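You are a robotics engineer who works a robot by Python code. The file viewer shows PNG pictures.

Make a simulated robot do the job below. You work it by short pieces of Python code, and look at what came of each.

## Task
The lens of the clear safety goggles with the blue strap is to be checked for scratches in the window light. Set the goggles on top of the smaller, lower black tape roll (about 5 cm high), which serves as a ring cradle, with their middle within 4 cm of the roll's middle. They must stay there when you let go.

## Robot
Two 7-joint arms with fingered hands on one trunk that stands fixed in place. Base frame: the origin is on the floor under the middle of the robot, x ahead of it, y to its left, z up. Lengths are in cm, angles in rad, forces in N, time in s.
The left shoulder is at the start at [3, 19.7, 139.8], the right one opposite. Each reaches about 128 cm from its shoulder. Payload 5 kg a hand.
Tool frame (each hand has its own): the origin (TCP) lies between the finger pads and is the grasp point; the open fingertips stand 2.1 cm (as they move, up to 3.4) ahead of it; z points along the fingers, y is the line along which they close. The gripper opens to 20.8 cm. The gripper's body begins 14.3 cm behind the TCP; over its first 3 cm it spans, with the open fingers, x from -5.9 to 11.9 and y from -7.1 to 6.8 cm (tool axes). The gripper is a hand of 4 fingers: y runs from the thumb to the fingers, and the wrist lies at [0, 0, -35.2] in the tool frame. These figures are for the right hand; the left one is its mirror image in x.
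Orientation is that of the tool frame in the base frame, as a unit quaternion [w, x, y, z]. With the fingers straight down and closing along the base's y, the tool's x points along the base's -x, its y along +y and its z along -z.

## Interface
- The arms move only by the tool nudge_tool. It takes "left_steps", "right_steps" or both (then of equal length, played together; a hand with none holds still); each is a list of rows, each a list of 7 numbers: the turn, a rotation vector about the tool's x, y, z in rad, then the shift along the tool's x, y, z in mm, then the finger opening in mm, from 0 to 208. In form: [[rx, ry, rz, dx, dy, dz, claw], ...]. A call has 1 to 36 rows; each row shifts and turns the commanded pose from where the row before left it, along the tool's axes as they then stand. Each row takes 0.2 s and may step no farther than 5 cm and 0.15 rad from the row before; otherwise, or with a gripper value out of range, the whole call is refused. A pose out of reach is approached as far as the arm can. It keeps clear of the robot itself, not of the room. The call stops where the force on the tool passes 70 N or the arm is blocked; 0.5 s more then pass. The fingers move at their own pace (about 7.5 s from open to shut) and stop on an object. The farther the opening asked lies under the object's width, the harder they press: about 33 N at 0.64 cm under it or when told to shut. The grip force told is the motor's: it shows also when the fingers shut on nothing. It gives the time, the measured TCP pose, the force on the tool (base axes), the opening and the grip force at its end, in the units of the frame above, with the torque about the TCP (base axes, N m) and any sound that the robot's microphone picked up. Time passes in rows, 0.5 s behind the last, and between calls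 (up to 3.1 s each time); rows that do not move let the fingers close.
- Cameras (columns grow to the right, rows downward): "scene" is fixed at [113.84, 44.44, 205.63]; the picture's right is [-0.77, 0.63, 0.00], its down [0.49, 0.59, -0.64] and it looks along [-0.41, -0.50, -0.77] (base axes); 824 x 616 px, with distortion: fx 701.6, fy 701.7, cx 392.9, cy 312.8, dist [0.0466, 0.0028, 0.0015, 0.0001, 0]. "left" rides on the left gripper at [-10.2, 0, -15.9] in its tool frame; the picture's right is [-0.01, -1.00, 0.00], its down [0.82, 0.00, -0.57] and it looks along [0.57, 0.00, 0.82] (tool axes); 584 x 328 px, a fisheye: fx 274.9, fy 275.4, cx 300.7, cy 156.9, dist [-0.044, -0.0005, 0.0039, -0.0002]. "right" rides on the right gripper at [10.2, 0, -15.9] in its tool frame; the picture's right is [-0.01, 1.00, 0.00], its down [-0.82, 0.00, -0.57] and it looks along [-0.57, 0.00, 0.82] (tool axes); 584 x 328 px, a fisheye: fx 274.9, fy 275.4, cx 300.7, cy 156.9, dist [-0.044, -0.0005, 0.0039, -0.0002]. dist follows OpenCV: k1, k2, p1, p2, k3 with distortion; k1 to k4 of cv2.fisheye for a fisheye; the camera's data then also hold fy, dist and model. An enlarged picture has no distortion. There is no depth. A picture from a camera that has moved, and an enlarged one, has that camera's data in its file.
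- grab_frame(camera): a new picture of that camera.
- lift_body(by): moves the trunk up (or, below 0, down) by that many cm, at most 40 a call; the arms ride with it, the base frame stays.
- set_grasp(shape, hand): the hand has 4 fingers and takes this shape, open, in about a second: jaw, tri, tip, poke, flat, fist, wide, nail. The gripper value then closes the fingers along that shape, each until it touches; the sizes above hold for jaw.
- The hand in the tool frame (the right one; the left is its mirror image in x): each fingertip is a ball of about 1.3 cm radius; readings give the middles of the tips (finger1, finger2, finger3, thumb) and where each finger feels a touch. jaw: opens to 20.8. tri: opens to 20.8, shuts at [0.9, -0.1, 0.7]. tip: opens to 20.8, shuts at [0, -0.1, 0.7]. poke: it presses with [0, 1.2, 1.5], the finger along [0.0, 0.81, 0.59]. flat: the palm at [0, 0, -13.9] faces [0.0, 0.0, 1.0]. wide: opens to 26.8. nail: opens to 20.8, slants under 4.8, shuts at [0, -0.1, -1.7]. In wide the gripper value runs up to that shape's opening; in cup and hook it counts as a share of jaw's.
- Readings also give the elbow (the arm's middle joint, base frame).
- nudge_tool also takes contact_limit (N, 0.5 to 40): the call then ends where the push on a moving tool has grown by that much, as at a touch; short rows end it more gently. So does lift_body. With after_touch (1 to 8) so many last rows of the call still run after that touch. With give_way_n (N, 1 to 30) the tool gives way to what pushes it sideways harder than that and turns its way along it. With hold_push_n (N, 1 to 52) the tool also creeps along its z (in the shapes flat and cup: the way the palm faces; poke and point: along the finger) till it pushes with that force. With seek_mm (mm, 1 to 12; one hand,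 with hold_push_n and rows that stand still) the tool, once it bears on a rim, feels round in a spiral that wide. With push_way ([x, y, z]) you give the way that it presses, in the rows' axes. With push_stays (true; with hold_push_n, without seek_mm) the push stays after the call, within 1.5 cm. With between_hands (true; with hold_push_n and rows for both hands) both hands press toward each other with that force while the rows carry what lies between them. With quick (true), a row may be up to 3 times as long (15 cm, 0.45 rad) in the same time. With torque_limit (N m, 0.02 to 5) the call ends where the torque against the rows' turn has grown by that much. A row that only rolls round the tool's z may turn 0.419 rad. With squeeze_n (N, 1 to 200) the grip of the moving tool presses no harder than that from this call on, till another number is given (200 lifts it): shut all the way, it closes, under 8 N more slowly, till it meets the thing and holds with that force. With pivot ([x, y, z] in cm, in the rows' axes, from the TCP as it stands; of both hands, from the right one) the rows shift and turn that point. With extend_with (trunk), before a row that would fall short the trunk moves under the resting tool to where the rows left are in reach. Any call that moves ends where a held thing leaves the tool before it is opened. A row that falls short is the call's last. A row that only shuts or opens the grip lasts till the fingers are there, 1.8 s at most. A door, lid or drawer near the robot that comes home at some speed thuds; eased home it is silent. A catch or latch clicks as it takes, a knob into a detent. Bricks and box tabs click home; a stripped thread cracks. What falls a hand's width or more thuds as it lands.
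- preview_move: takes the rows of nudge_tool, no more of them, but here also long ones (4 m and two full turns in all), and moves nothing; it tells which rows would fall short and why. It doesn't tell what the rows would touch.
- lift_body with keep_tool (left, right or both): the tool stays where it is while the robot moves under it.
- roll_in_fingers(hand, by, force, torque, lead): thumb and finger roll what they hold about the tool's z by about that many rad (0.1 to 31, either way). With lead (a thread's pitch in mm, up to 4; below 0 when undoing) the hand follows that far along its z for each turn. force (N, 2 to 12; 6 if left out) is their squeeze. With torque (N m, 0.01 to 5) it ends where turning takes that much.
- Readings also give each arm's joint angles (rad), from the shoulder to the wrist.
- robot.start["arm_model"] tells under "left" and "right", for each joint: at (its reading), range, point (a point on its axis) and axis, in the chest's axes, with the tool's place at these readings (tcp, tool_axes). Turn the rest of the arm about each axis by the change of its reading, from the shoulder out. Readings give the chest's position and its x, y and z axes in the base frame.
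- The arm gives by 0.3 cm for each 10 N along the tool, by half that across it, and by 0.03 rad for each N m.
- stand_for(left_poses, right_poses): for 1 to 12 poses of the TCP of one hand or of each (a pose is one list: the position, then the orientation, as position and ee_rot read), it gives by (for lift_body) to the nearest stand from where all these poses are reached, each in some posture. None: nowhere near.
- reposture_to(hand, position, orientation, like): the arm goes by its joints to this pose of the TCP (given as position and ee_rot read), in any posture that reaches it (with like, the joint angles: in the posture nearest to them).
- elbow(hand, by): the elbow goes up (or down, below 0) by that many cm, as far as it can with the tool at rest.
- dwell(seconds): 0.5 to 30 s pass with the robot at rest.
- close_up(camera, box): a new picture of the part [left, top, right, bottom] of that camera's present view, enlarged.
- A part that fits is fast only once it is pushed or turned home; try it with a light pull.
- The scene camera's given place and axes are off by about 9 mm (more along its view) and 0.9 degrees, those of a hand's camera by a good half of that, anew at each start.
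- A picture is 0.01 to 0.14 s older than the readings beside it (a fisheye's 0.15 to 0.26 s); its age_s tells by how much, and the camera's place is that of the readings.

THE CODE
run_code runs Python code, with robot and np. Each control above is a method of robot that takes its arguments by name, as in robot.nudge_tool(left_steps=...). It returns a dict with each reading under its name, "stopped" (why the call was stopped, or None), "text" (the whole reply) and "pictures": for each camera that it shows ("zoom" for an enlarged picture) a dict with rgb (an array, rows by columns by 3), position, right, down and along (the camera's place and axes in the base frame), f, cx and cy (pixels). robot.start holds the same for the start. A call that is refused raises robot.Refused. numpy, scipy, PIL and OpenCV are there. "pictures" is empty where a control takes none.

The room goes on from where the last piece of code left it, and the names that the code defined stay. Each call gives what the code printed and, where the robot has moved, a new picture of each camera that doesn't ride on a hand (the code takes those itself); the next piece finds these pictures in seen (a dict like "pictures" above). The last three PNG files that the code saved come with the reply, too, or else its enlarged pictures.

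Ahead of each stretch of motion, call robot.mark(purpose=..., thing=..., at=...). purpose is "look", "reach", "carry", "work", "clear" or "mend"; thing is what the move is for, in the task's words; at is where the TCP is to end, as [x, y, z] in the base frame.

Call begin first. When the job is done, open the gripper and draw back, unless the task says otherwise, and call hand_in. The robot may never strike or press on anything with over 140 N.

Request:
begin()

```text
The code runs in /workdir/runs/start0.
t: 0.0
left_position: [63.81, 26.95, 151.69]
left_ee_rot: [-0.001, 0.0, 1.0, 0.0]
left_contact_force: [0.5, 0.1, 0.0]
left_moment: [-0.03, 0.0, 0.02]
left_finger_gap: 20.76
left_finger_force: 0.1
left_shape: jaw
left_fingertips: [[-3.72, 11.69, 0.84], [0.01, 11.7, 0.75], [3.7, 11.65, 0.75], [0.03, -12.01, 0.61]]
left_joint angles: [-0.182, 0.265, -0.033, 1.36, -0.337, 1.569, 1.73]
left_elbow: [19.08, 32.54, 182.96]
right_position: [56.91, -31.85, 146.85]
right_ee_rot: [-0.001, -0.001, 1.0, 0.0]
right_contact_force: [-0.3, -1.6, 0.2]
right_moment: [0.01, 0.01, -0.02]
right_finger_gap: 20.79
right_finger_force: 0.0
right_shape: jaw
right_fingertips: [[3.65, 11.6, 0.92], [0.03, 11.66, 0.97], [-3.75, 11.57, 0.94], [0.03, -11.89, 0.63]]
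right_joint angles: [0.051, 0.103, 0.119, 1.632, -0.365, 1.438, -1.45]
right_elbow: [12.08, -35.81, 184.09]
trunk travel left (down, up): [-25.1, 23.9]
chest position: [0.48, 0.03, 139.73]
chest axes: [[1.0, 0.0004, -0.0032], [-0.0004, 1.0, 0.0001], [0.0032, -0.0001, 1.0]]
at 0 s; pictures: scene
```

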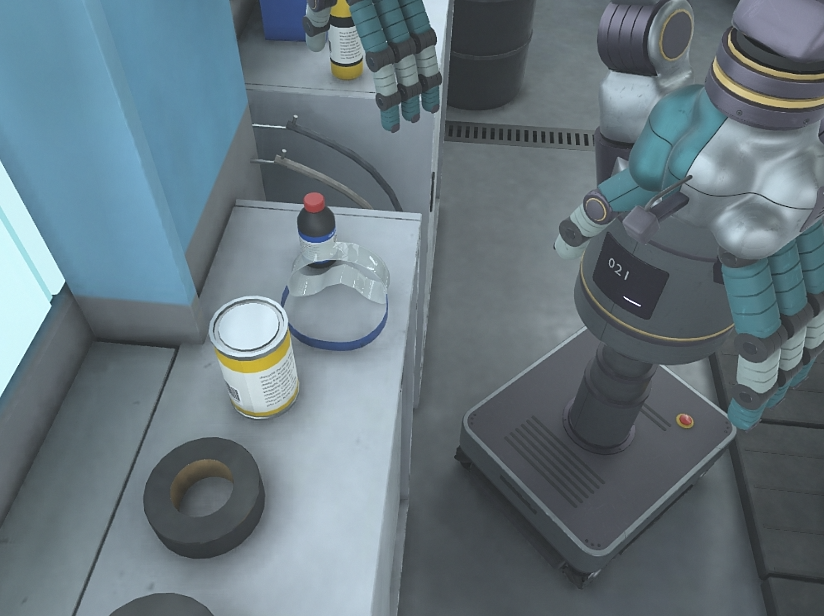

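```python
import numpy as np, cv2
from PIL import Image
print(robot.start.keys())
print({k:(v if k!='rgb' else v.shape) for k,v in robot.start['pictures']['scene'].items()})
L=robot.grab_frame(camera='left'); R=robot.grab_frame(camera='right')
print(L['text'])
for n,r in (('left',L),('right',R)):
    p=r['pictures'][n]; print({k:(v if k!='rgb' else v.shape) for k,v in p.items()})
    Image.fromarray(p['rgb']).resize((1168,656),Image.LANCZOS).save(n+'0.png')
Z=robot.close_up(camera='scene',box=[250,175,430,365])
p=Z['pictures']['zoom']; print({k:(v if k!='rgb' else v.shape) for k,v in p.items()})
Image.fromarray(p['rgb']).save('z0.png')
print(robot.start['arm_model'])
```

```text
dict_keys(['stopped', 'text', 't', 'left_position', 'left_ee_rot', 'left_contact_force', 'left_moment', 'left_finger_gap', 'left_finger_force', 'left_shape', 'left_fingertips', 'left_joint angles', 'left_elbow', 'right_position', 'right_ee_rot', 'right_contact_force', 'right_moment', 'right_finger_gap', 'right_finger_force', 'right_shape', 'right_fingertips', 'right_joint angles', 'right_elbow', 'trunk travel left (down, up)', 'chest position', 'chest axes', 'pictures', 'arm_model'])
{'position': array([113.84,  44.44, 205.63]), 'right': array([-0.7748,  0.6323,  0.    ]), 'down': array([ 0.4853,  0.5947, -0.6409]), 'along': array([-0.4052, -0.4965, -0.7676]), 'f': 701.6, 'cx': 392.9, 'cy': 312.8, 'fy': 701.7, 'dist': array([0.0466, 0.0028, 0.0015, 0.0001, 0.    ]), 'model': 'radial', 'age_s': 0.063, 'rgb': (616, 824, 3)}
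taken
{'position': array([ 74.04,  26.9 , 167.69]), 'right': array([ 4.1e-03, -1.0e+00, -3.0e-04]), 'down': array([-0.8195, -0.0036,  0.5731]), 'along': array([-0.5731, -0.0021, -0.8195]), 'f': 274.9, 'cx': 300.7, 'cy': 156.9, 'fy': 275.4, 'dist': array([-0.044 , -0.0005,  0.0039, -0.0002]), 'model': 'fisheye', 'age_s': 0.219, 'rgb': (328, 584, 3)}
{'position': array([ 46.78, -31.92, 162.51]), 'right': array([0.0052, 1.    , 0.0032]), 'down': array([ 0.8214, -0.0062,  0.5702]), 'along': array([ 5.702e-01, -4.000e-04, -8.215e-01]), 'f': 274.9, 'cx': 300.7, 'cy': 156.9, 'fy': 275.4, 'dist': array([-0.044 , -0.0005,  0.0039, -0.0002]), 'model': 'fisheye', 'age_s': 0.234, 'rgb': (328, 584, 3)}
{'position': array([113.84,  44.44, 205.63]), 'right': array([-0.7748,  0.6323,  0.    ]), 'down': array([ 0.4853,  0.5947, -0.6409]), 'along': array([-0.4052, -0.4965, -0.7676]), 'f': 2266.6, 'cx': 582.4, 'cy': 444.6, 'age_s': 0.063, 'rgb': (613, 824, 3)}
{'left': {'at': [-0.18204, 0.26459, -0.03316, 1.35926, -0.33755, 1.56975, 1.7298], 'range': [[-2.25147, 2.25147], [-1.46608, 2.05949], [-2.56563, 2.56563], [0.03491, 2.56563], [-2.86234, 2.86234], [-2.00713, 2.00713], [-3.00197, 3.00197]], 'point': [[2.61, 13.6, -16.54], [2.55, 19.7, 0.18], [6.2, 23.81, 13.44], [18.84, 32.45, 43.53], [33.0, 31.63, 47.66], [62.65, 26.89, 47.79], [62.69, 26.89, 40.79]], 'axis': [[-0.003, 0.343, 0.9393], [0.1821, 0.9238, -0.3367], [-0.2543, -0.2866, -0.9237], [0.1504, 0.9317, -0.3305], [-0.9875, 0.1579, -0.0044], [0.1579, 0.9875, 0.0008], [-0.0055, 0.0001, 1.0]], 'slides': [False, False, False, False, False, False, False], 'tcp': [62.84, 26.88, 12.58], 'tool_axes': [[-1.0, -0.0004, -0.0055], [-0.0004, 1.0, -0.0001], [0.0055, -0.0001, -1.0]]}, 'right': {'at': [0.05131, 0.1028, 0.11903, 1.63188, -0.36477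, 1.43902, -1.45037], 'range': [[-2.25147, 2.25147], [-1.46608, 2.05949], [-2.56563, 2.56563], [0.03491, 2.56563], [-2.86234, 2.86234], [-2.00713, 2.00713], [-3.00197, 3.00197]], 'point': [[2.61, -13.57, -16.54], [2.55, -19.67, 0.18], [3.98, -24.64, 13.57], [11.59, -35.8, 44.52], [26.19, -35.57, 46.73], [55.76, -31.98, 42.95], [55.8, -31.98, 35.95]], 'axis': [[0.003, 0.3428, -0.9394], [0.0502, 0.9382, 0.3425], [0.0994, -0.346, 0.933], [-0.0682, 0.933, 0.3532], [0.9848, 0.1197, -0.1261], [-0.1207, 0.9927, -0.0007], [0.0055, 0.0, -1.0]], 'slides': [False, False, False, False, False, False, False], 'tcp': [55.96, -31.98, 7.73], 'tool_axes': [[-1.0, -0.0005, -0.0055], [-0.0005, 1.0, 0.0], [0.0055, 0.0, -1.0]]}}
at 0 s; pictures: left0.png, right0.png, z0.png
```

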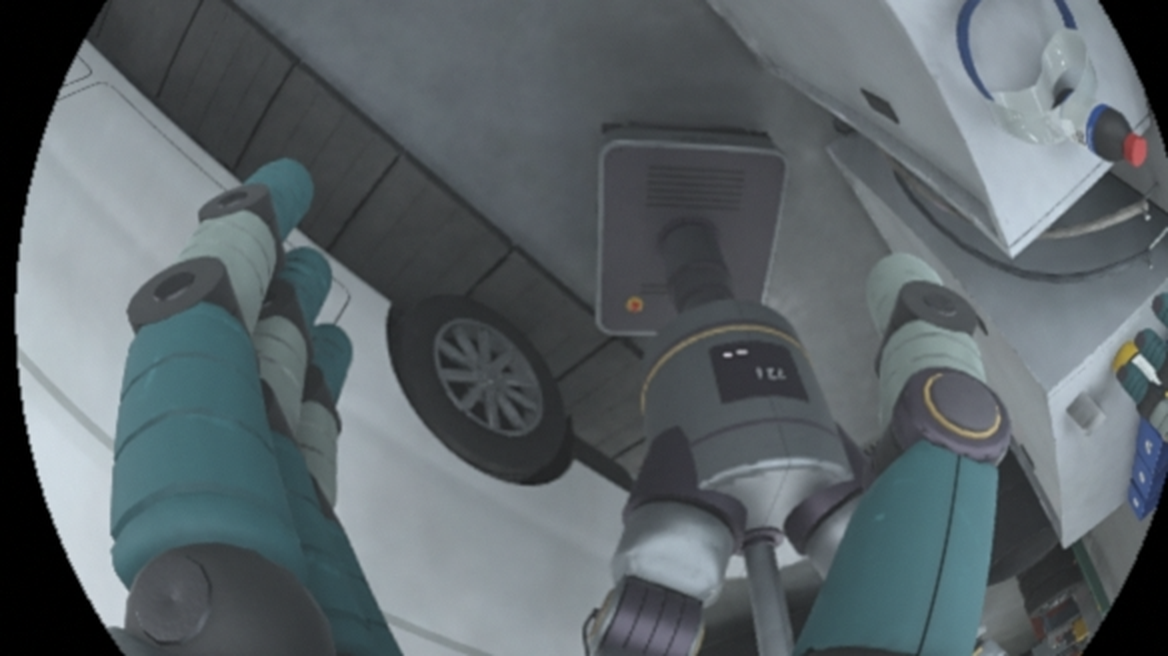

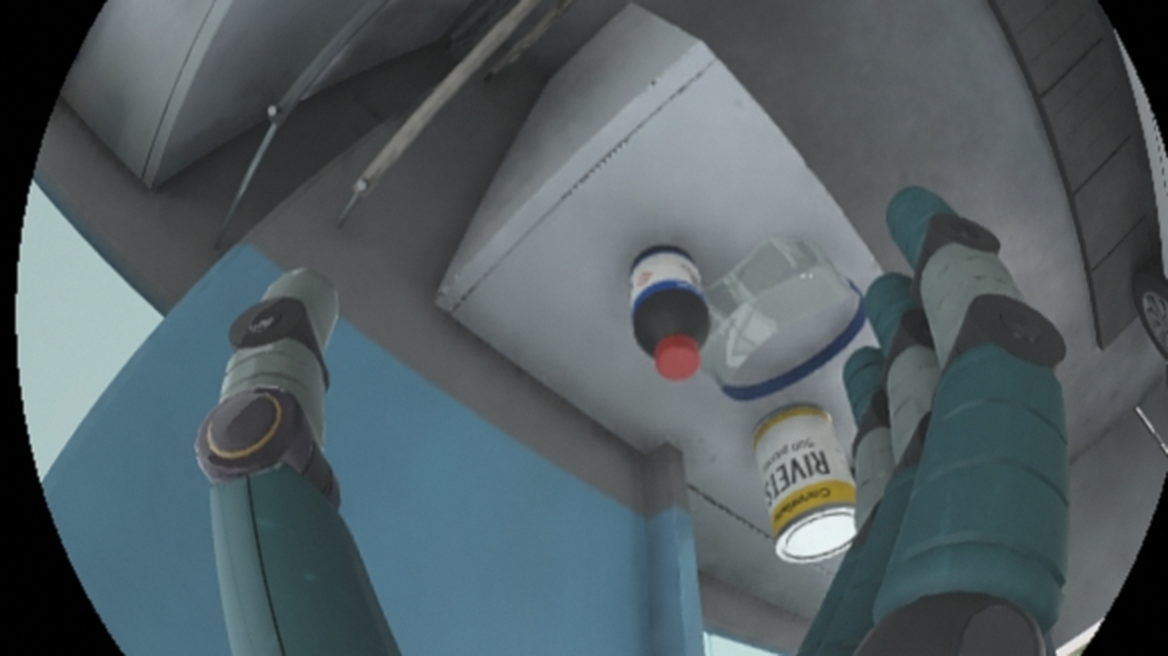

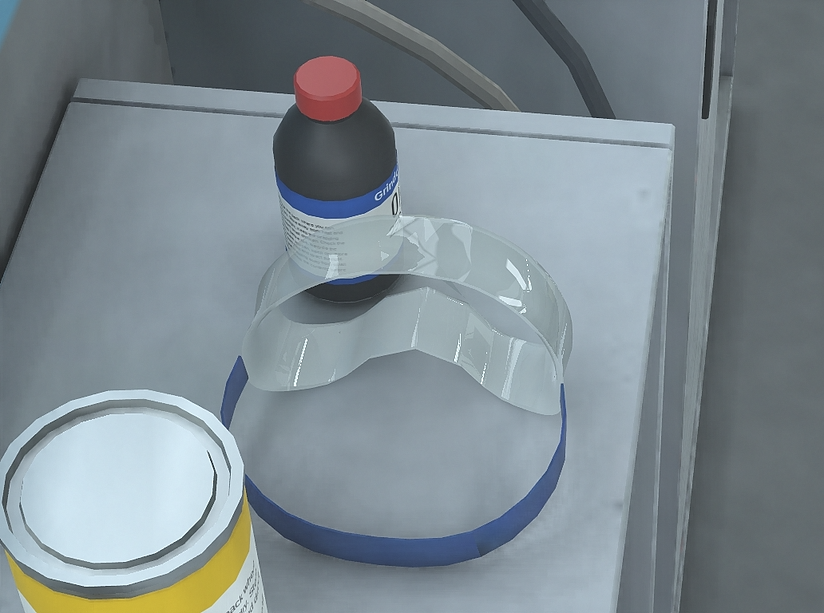

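```python
S0=robot.start['pictures']['scene']; L0=L['pictures']['left']; R0=R['pictures']['right']; Z0=Z['pictures']['zoom']
def Kof(p): return np.array([[p['f'],0,p['cx']],[0,p.get('fy',p['f']),p['cy']],[0,0,1.]])
def ray(p,u,v):
    K=Kof(p); pt=np.array([[[u,v]]],float)
    if p.get('model')=='fisheye': x,y=cv2.fisheye.undistortPoints(pt,K,np.array(p['dist'],float))[0,0]
    elif 'dist' in p: x,y=cv2.undistortPoints(pt,K,np.array(p['dist'],float))[0,0]
    else: x,y=(u-p['cx'])/p['f'],(v-p['cy'])/p['f']
    d=x*np.array(p['right'])+y*np.array(p['down'])+np.array(p['along'])
    return np.array(p['position'],float),d/np.linalg.norm(d)
def proj(p,P):
    P=np.atleast_2d(P).astype(float)-p['position']
    C=np.stack([P@p['right'],P@p['down'],P@p['along']],1)
    K=Kof(p)
    if p.get('model')=='fisheye': return cv2.fisheye.projectPoints(C[None],np.zeros(3),np.zeros(3),K,np.array(p['dist'],float))[0][0]
    return cv2.projectPoints(C,np.zeros(3),np.zeros(3),K,np.array(p.get('dist',np.zeros(5)),float))[0][:,0]
def onz(p,u,v,z):
    o,d=ray(p,u,v); return o+d*(z-o[2])/d[2]
def tri(*obs):
    A=np.zeros((3,3));b=np.zeros(3);rs=[]
    for p,u,v in obs:
        o,d=ray(p,u,v);M=np.eye(3)-np.outer(d,d);A+=M;b+=M@o;rs.append((o,M))
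    X=np.linalg.solve(A,b)
    return X.round(2),[round(float(np.linalg.norm(M@(X-o))),2) for o,M in rs]
print('cap',tri((Z0,327,74),(R0,678/2,361/2),(L0,1139/2,150/2)))
print('cap',tri((Z0,327,74),(R0,678/2,361/2)))
print('corner',tri((Z0,674,125),(R0,703/2,42/2),(L0,1011/2,257/2)))
print('corner',tri((Z0,674,125),(R0,703/2,42/2)))
print('corner2',tri((Z0,80,79),(R0,437/2,293/2)))
print('can',tri((S0,249,325),(R0,820/2,536/2)))
Z1=robot.close_up(camera='scene',box=[80,410,320,616])['pictures']['zoom']
Image.fromarray(Z1['rgb']).save('z1.png')
Z2=robot.close_up(camera='right',box=[300,100,460,220])['pictures']['zoom']
Image.fromarray(Z2['rgb']).save('z2.png')
Z3=robot.close_up(camera='left',box=[460,0,584,100])['pictures']['zoom']
Image.fromarray(Z3['rgb']).save('z3.png')
```

```text
cap (array([ 70.55, -26.93, 133.71]), [0.68, 0.26, 0.68])
cap (array([ 70.8 , -27.  , 134.04]), [0.36, 0.36])
corner (array([ 50.64, -24.2 , 121.01]), [0.61, 0.41, 0.9])
corner (array([ 51.06, -24.4 , 121.53]), [0.09, 0.09])
corner2 (array([ 73.89, -47.94, 120.88]), [0.84, 0.84])
can (array([ 92.43, -10.46, 135.93]), [0.2, 0.2])
at 0 s; pictures: z1.png, z2.png, z3.png
```

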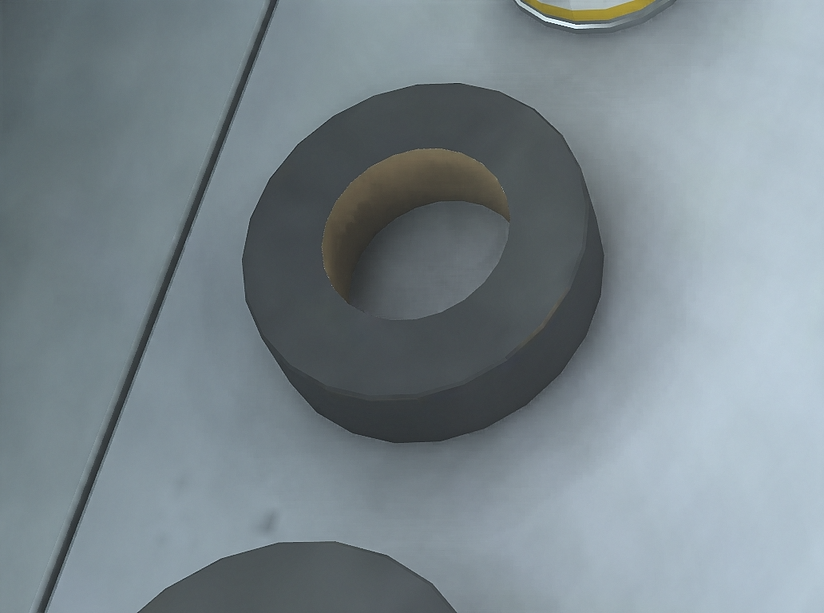

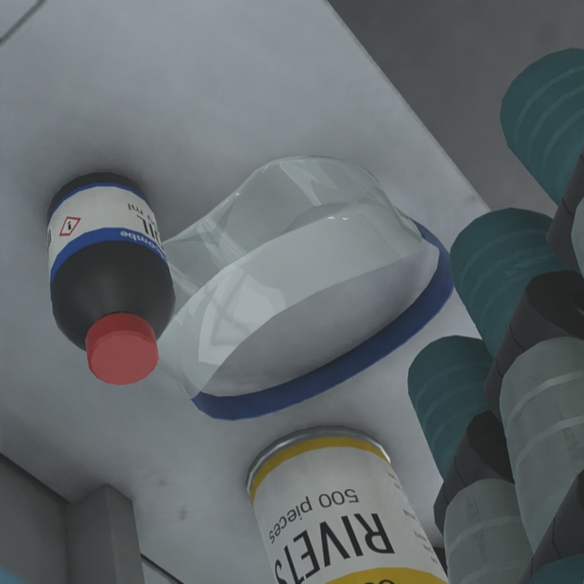

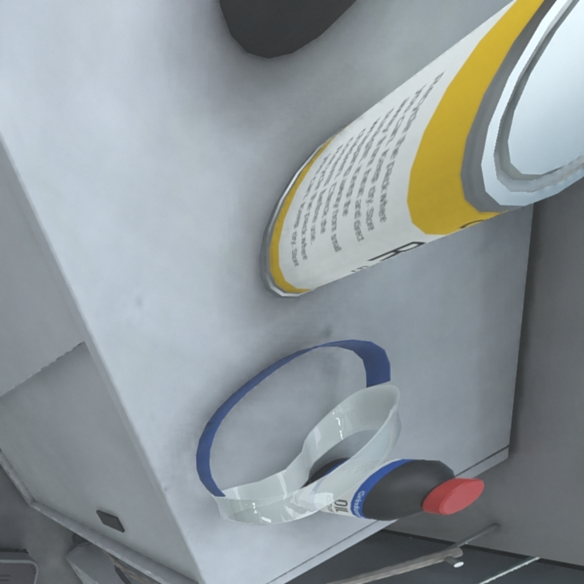

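```python
from scipy.optimize import least_squares
def circ(P):
    P=np.array(P)[:,:2];A=np.c_[2*P,np.ones(len(P))];s=np.linalg.lstsq(A,(P**2).sum(1),rcond=None)[0]
    r=np.sqrt(s[2]+s[0]**2+s[1]**2);return s[:2].round(2),round(r,2),round(np.std(np.linalg.norm(P-s[:2],axis=1)),2)
top=[(243,260),(251,218),(270,178),(298,143),(332,115),(372,95),(415,84),(458,83),(498,91),(535,109),(563,135),(581,168),(588,207),(585,248),(546,325),(473,381),(383,397),(303,369),(272,342),(250,303)]
bot=[(318,413),(353,433),(395,442),(440,441),(485,427),(527,404),(561,373),(586,337),(601,297),(604,257)]
intop=[(322,248),(335,205),(375,165),(430,148),(480,162),(509,205),(505,250),(465,300),(400,320),(350,303)]
inbot=[(350,290),(365,250),(400,217),(450,201),(490,208)]
for z in (120.5,121,121.5): print('bot',z,circ([onz(Z1,*q,z) for q in bot]),circ([onz(Z1,*q,z) for q in inbot]))
for z in (125,125.5,126,126.5,127): print('top',z,circ([onz(Z1,*q,z) for q in top]),circ([onz(Z1,*q,z) for q in intop]))
o2=[(138,611),(179,578),(226,555),(280,542),(335,542),(387,555),(431,581),(455,611)]
for z in (124,126,128,130):print('other',z,circ([onz(Z1,*q,z) for q in o2]))
print('strap end A',tri((Z0,563,385),(Z2,414,219),(Z3,222,495)))
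print('strap end B',tri((Z0,241,356),(Z2,192,399),(Z3,390,381)))
print('edge',onz(S0,421,213,121),onz(S0,372,612,121))
print('bottle base',onz(Z0,345,302,121),onz(Z2,100,174,121))
print('can base',circ([onz(Z1,*q,121.3) for q in [(516,3),(530,17),(551,27),(577,32),(607,30),(635,23),(660,11),(675,0)]]))
print('strap low',[onz(Z0,*q,123).round(1) for q in [(250,510),(288,540),(355,561),(440,566),(480,557),(525,530),(555,490),(566,450)]])
Z4=robot.close_up(camera='scene',box=[270,230,410,360])['pictures']['zoom']
Image.fromarray(Z4['rgb']).resize((Z4['rgb'].shape[1]*3//2,Z4['rgb'].shape[0]*3//2),Image.LANCZOS).save('z4.png')
Z5=robot.close_up(camera='right',box=[340,110,440,205])['pictures']['zoom']
Image.fromarray(Z5['rgb']).resize((Z5['rgb'].shape[1]*2,Z5['rgb'].shape[0]*2),Image.LANCZOS).save('z5.png')
Z6=robot.close_up(camera='left',box=[478,0,560,78])['pictures']['zoom']
Image.fromarray(Z6['rgb']).resize((Z6['rgb'].shape[1]*2,Z6['rgb'].shape[0]*2),Image.LANCZOS).save('z6.png')
print(Z4['rgb'].shape,Z5['rgb'].shape,Z6['rgb'].shape)
```

```text
bot 120.5 (array([107.18,  -0.81]), np.float64(7.05), np.float64(0.02)) (array([107.19,  -0.67]), np.float64(3.85), np.float64(0.0))
bot 121 (array([107.22,  -0.55]), np.float64(7.0), np.float64(0.02)) (array([107.23,  -0.4 ]), np.float64(3.82), np.float64(0.0))
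bot 121.5 (array([107.26,  -0.28]), np.float64(6.96), np.float64(0.02)) (array([107.27,  -0.14]), np.float64(3.8), np.float64(0.0))
top 125 (array([107.13,  -0.89]), np.float64(7.01), np.float64(0.07)) (array([107.16,  -0.88]), np.float64(3.82), np.float64(0.02))
top 125.5 (array([107.17,  -0.61]), np.float64(6.97), np.float64(0.07)) (array([107.21,  -0.6 ]), np.float64(3.8), np.float64(0.02))
top 126 (array([107.21,  -0.33]), np.float64(6.93), np.float64(0.07)) (array([107.25,  -0.32]), np.float64(3.78), np.float64(0.02))
top 126.5 (array([ 1.0725e+02, -5.0000e-02]), np.float64(6.88), np.float64(0.07)) (array([ 1.0729e+02, -4.0000e-02]), np.float64(3.75), np.float64(0.02))
top 127 (array([107.29,   0.23]), np.float64(6.84), np.float64(0.07)) (array([107.33,   0.24]), np.float64(3.73), np.float64(0.02))
other 124 (array([121.57,  13.37]), np.float64(8.03), np.float64(0.04))
other 126 (array([121.38,  14.13]), np.float64(7.84), np.float64(0.04))
other 128 (array([121.19,  14.89]), np.float64(7.64), np.float64(0.04))
other 130 (array([121.  ,  15.65]), np.float64(7.44), np.float64(0.03))
strap end A (array([ 69.27, -10.77, 124.61]), [0.62, 0.17, 0.61])
strap end B (array([ 80.3 , -21.15, 125.8 ]), [0.7, 0.39, 0.91])
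edge [ 50.63677883 -25.08524253 121.        ] [ 99.36813173  22.90247539 121.        ]
bottle base [ 72.57911221 -25.39556443 121.        ] [ 68.57536219 -26.53738027 121.        ]
can base (array([ 92.61, -10.63]), np.float64(5.0), np.float64(0.04))
strap low [array([ 84.7, -15.7, 123. ]), array([ 84.3, -13.1, 123. ]), array([ 82.6, -10.2, 123. ]), array([ 79.8,  -7.5, 123. ]), array([ 78.1,  -6.8, 123. ]), array([ 75.5,  -6.7, 123. ]), array([ 73. ,  -7.7, 123. ]), array([ 71. ,  -9.2, 123. ])]
(613, 824, 3) (584, 584, 3) (584, 584, 3)
at 0 s; pictures: z4.png, z5.png, z6.png
```

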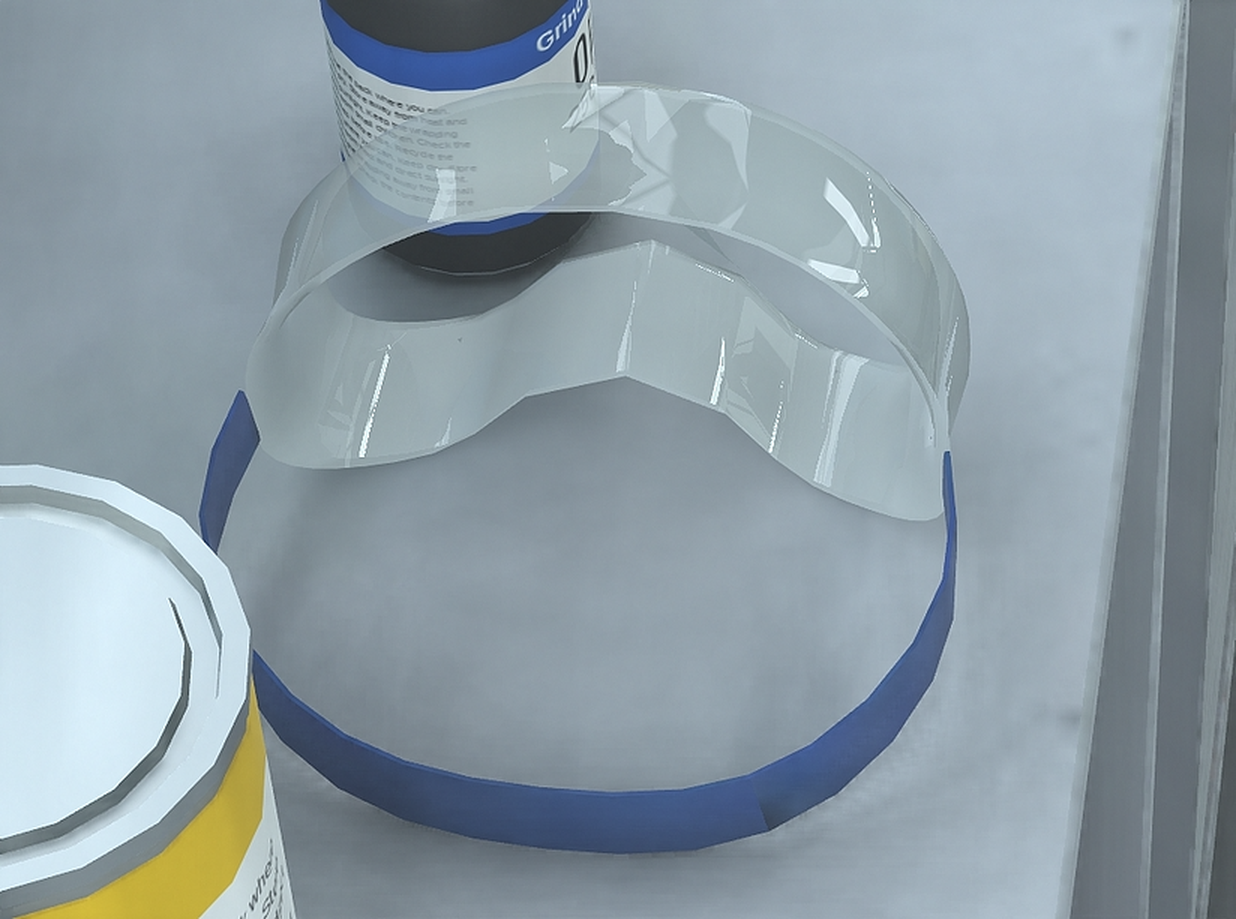

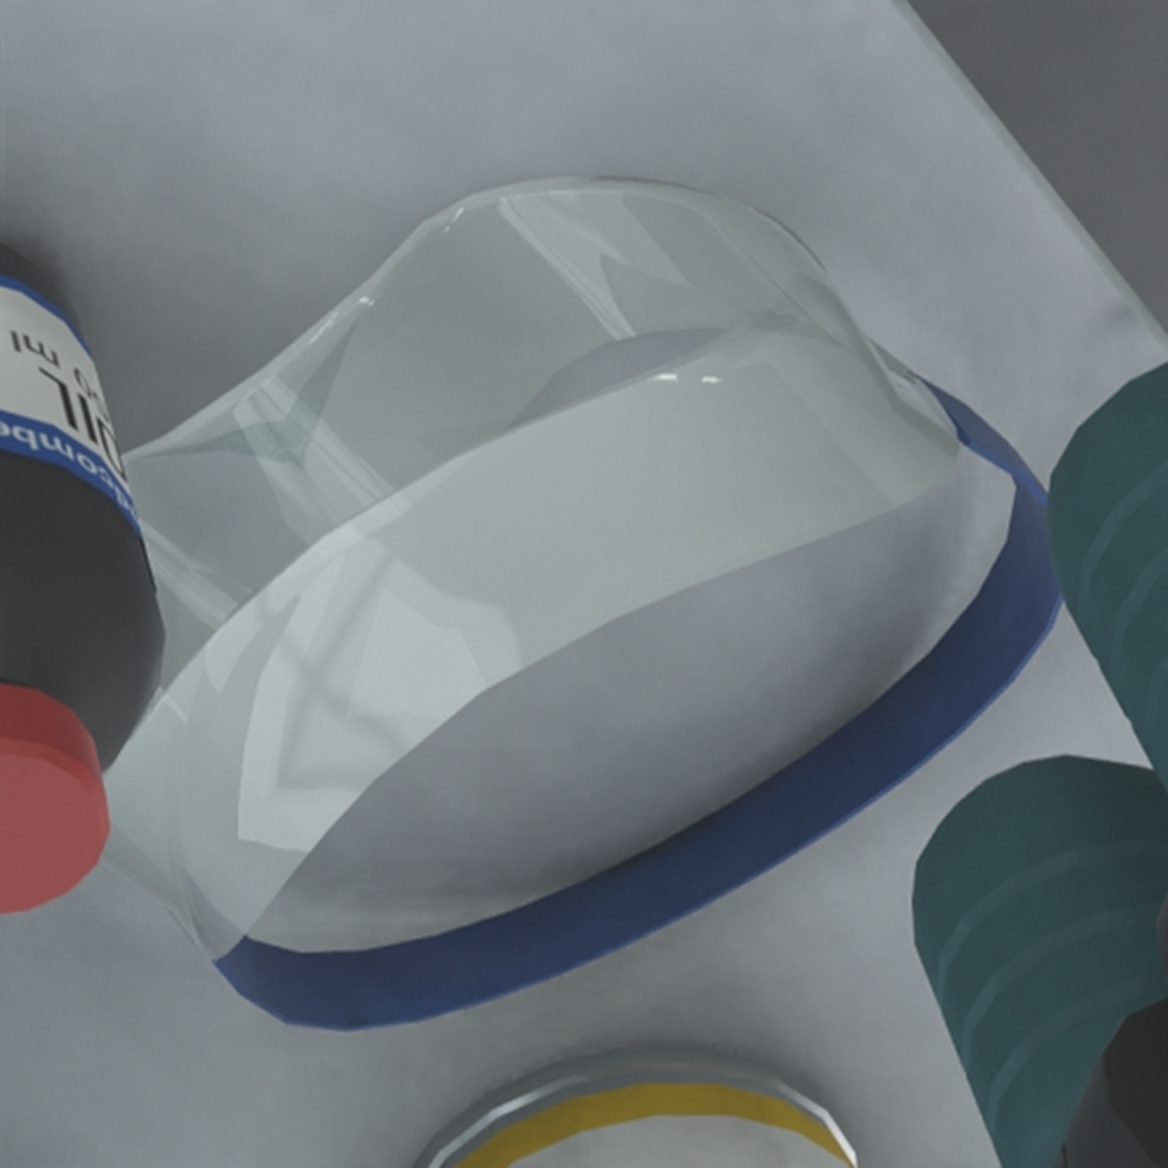

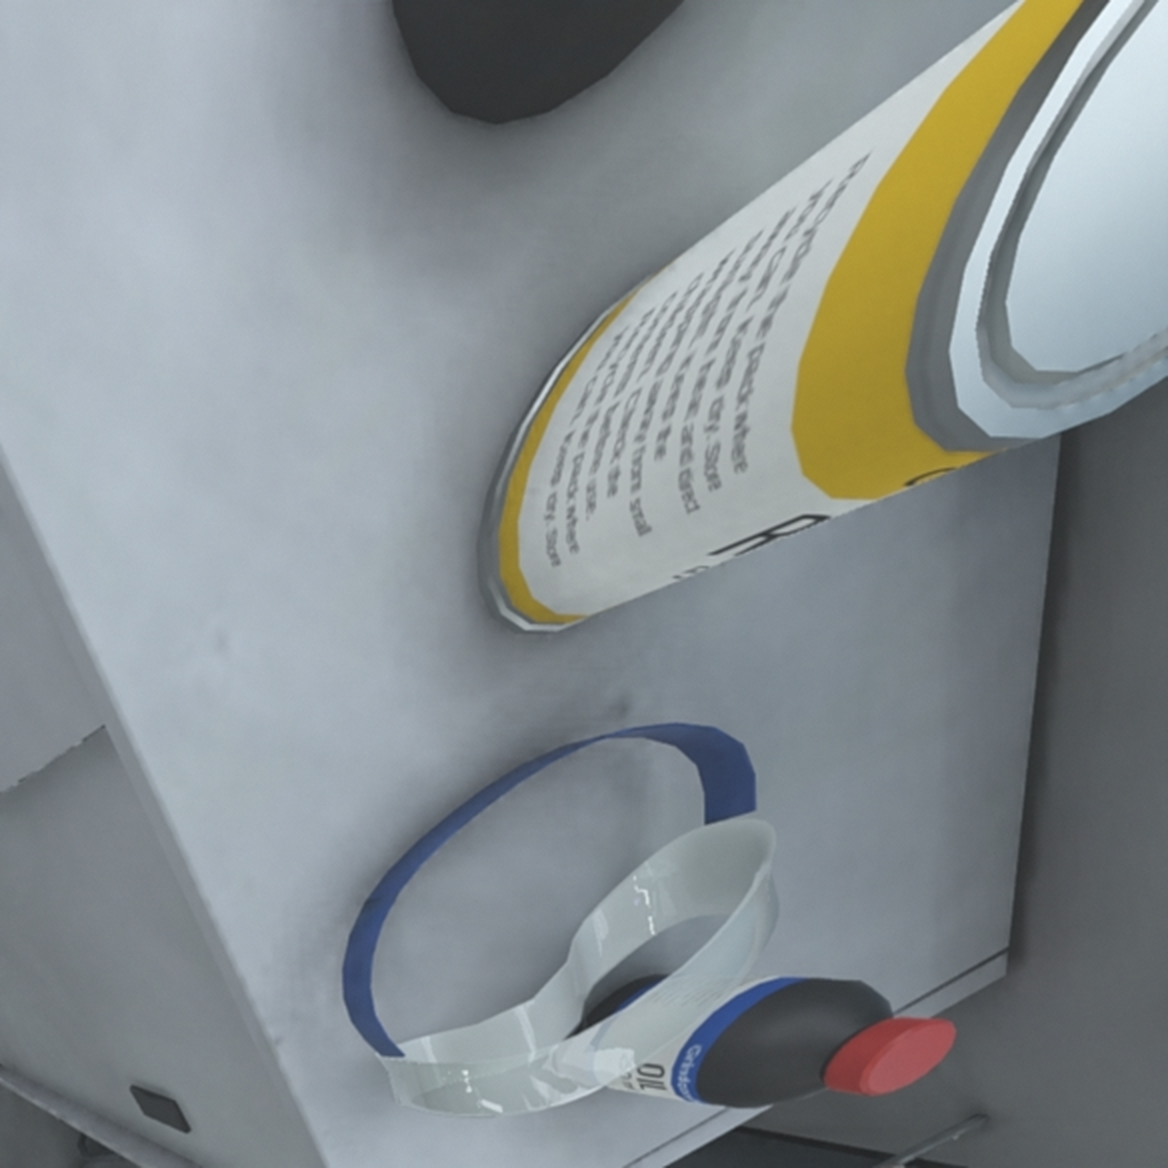

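```python
from scipy.spatial.transform import Rotation as Rot
def Rq(q): return Rot.from_quat([q[1],q[2],q[3],q[0]]).as_matrix()
def qof(R):
    q=Rot.from_matrix(R).as_quat(); return [q[3],q[0],q[1],q[2]]
st=robot.start
def tips(r,h): return np.array(r[h+'_position'])+np.array(r[h+'_fingertips'])@Rq(r[h+'_ee_rot']).T
def draw(p,P,name,s=1,rad=None,col=(255,0,0),lines=None):
    im=cv2.resize(p['rgb'],None,fx=s,fy=s,interpolation=cv2.INTER_CUBIC).copy()
    if P is not None:
      for X,q in zip(np.atleast_2d(P),proj(p,P)):
        c=(int(round((q[0]+.5)*s-.5)),int(round((q[1]+.5)*s-.5)))
        if abs(c[0])>1e5 or abs(c[1])>1e5: continue
        cv2.circle(im,c,2,col,-1)
        if rad: cv2.circle(im,c,int(s*rad*p['f']/((X-p['position'])@p['along'])),col,1)
    for ln in lines or []:
        q=((proj(p,ln)+.5)*s-.5).round().astype(np.int32); cv2.polylines(im,[q],False,(255,255,0),1,cv2.LINE_AA)
    Image.fromarray(im).save(name)
Za=robot.close_up(camera='scene',box=[280,0,480,150])['pictures']['zoom']
Zb=robot.close_up(camera='scene',box=[530,210,824,440])['pictures']['zoom']
draw(Za,tips(st,'right'),'a.png',1.5,1.3);draw(Zb,tips(st,'left'),'b.png',1.5,1.3);draw(R0,tips(st,'right'),'c.png',2,1.3)
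```

```text
at 0 s; pictures: a.png, b.png, c.png
```

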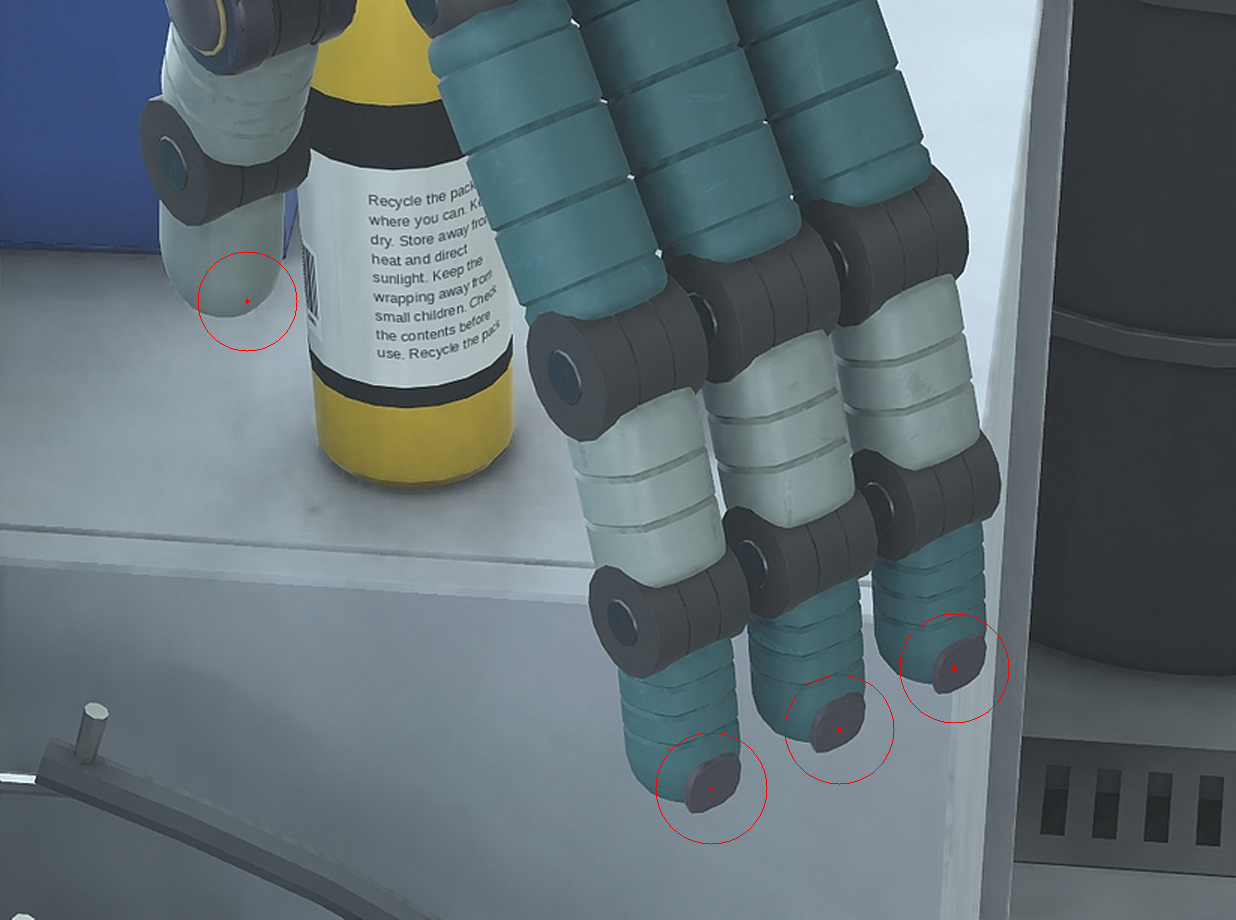

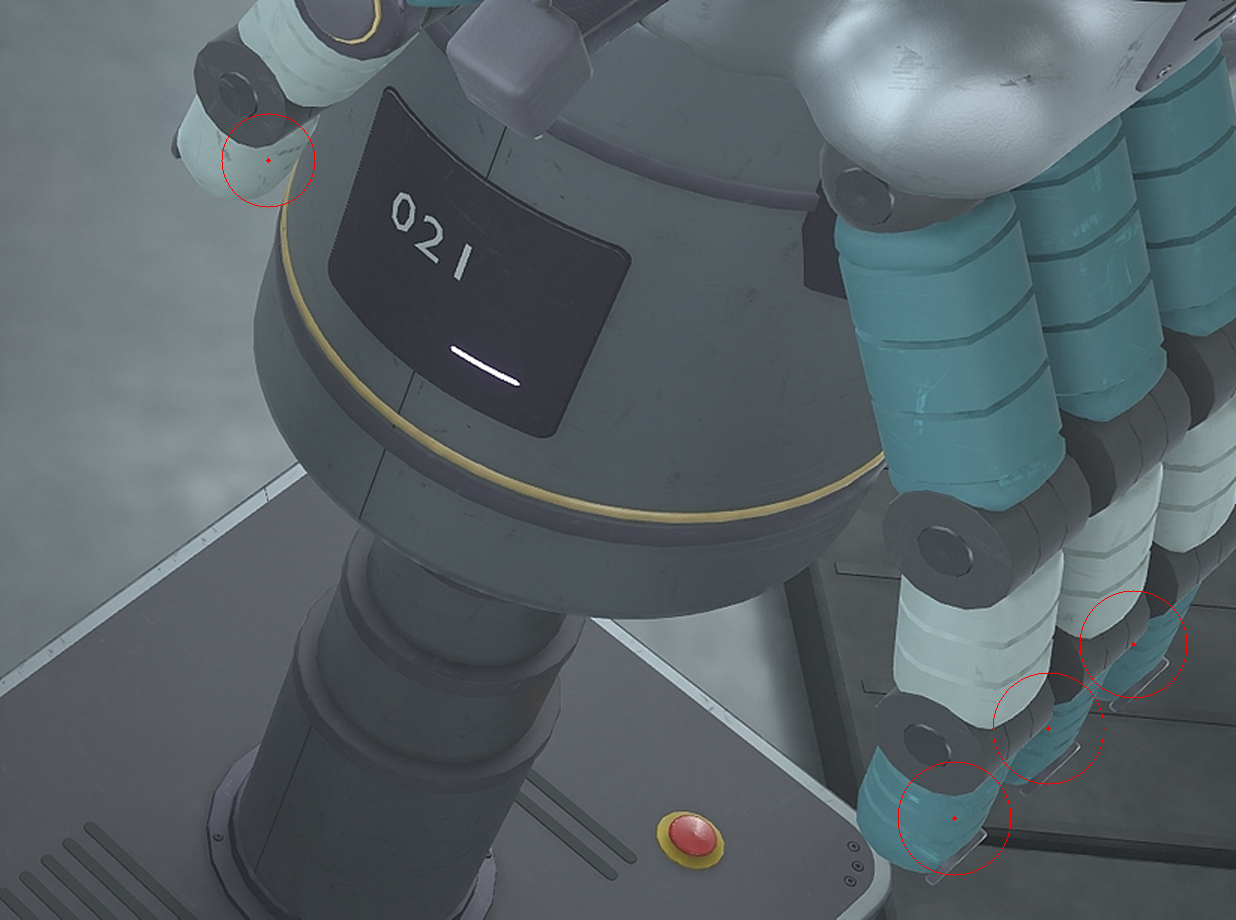

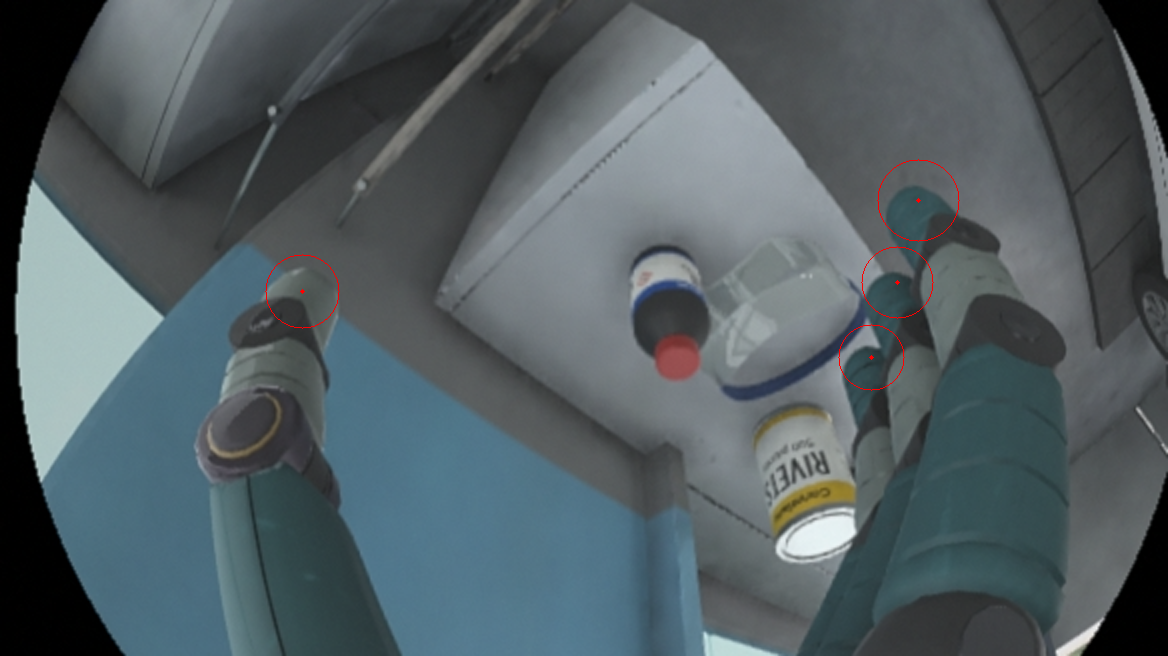

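```python
Zc=robot.close_up(camera='right',box=[405,80,525,200])['pictures']['zoom']
Zd=robot.close_up(camera='right',box=[110,115,190,195])['pictures']['zoom']
Ze=robot.close_up(camera='right',box=[205,0,405,200])['pictures']['zoom']
draw(Zc,tips(st,'right'),'a.png',1.5,1.3);draw(Zd,tips(st,'right'),'b.png',1.5,1.3);draw(Ze,None,'c.png',2)
for z in (Zc,Zd,Ze,Z5,Z6): print({k:(v if k!='rgb' else v.shape) for k,v in z.items()})
```

```text
{'position': array([ 46.78, -31.92, 162.51]), 'right': array([0.0052, 1.    , 0.0032]), 'down': array([ 0.8214, -0.0062,  0.5702]), 'along': array([ 5.702e-01, -4.000e-04, -8.215e-01]), 'f': 757.5, 'cx': -304.7, 'cy': 361.6, 'age_s': 0.234, 'rgb': (584, 584, 3)}
{'position': array([ 46.78, -31.92, 162.51]), 'right': array([0.0052, 1.    , 0.0032]), 'down': array([ 0.8214, -0.0062,  0.5702]), 'along': array([ 5.702e-01, -4.000e-04, -8.215e-01]), 'f': 1330.8, 'cx': 1155.3, 'cy': 303.7, 'age_s': 0.234, 'rgb': (584, 584, 3)}
{'position': array([ 46.78, -31.92, 162.51]), 'right': array([0.0052, 1.    , 0.0032]), 'down': array([ 0.8214, -0.0062,  0.5702]), 'along': array([ 5.702e-01, -4.000e-04, -8.215e-01]), 'f': 656.9, 'cx': 277.6, 'cy': 466.8, 'age_s': 0.234, 'rgb': (584, 584, 3)}
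{'position': array([ 46.78, -31.92, 162.51]), 'right': array([0.0052, 1.    , 0.0032]), 'down': array([ 0.8214, -0.0062,  0.5702]), 'along': array([ 5.702e-01, -4.000e-04, -8.215e-01]), 'f': 1369.6, 'cx': -197.3, 'cy': 288.5, 'age_s': 0.234, 'rgb': (584, 584, 3)}
{'position': array([ 74.04,  26.9 , 167.69]), 'right': array([ 4.1e-03, -1.0e+00, -3.0e-04]), 'down': array([-0.8195, -0.0036,  0.5731]), 'along': array([-0.5731, -0.0021, -0.8195]), 'f': 326.8, 'cx': -117.0, 'cy': 700.6, 'age_s': 0.219, 'rgb': (584, 584, 3)}
at 0 s; pictures: a.png, b.png, c.png
```

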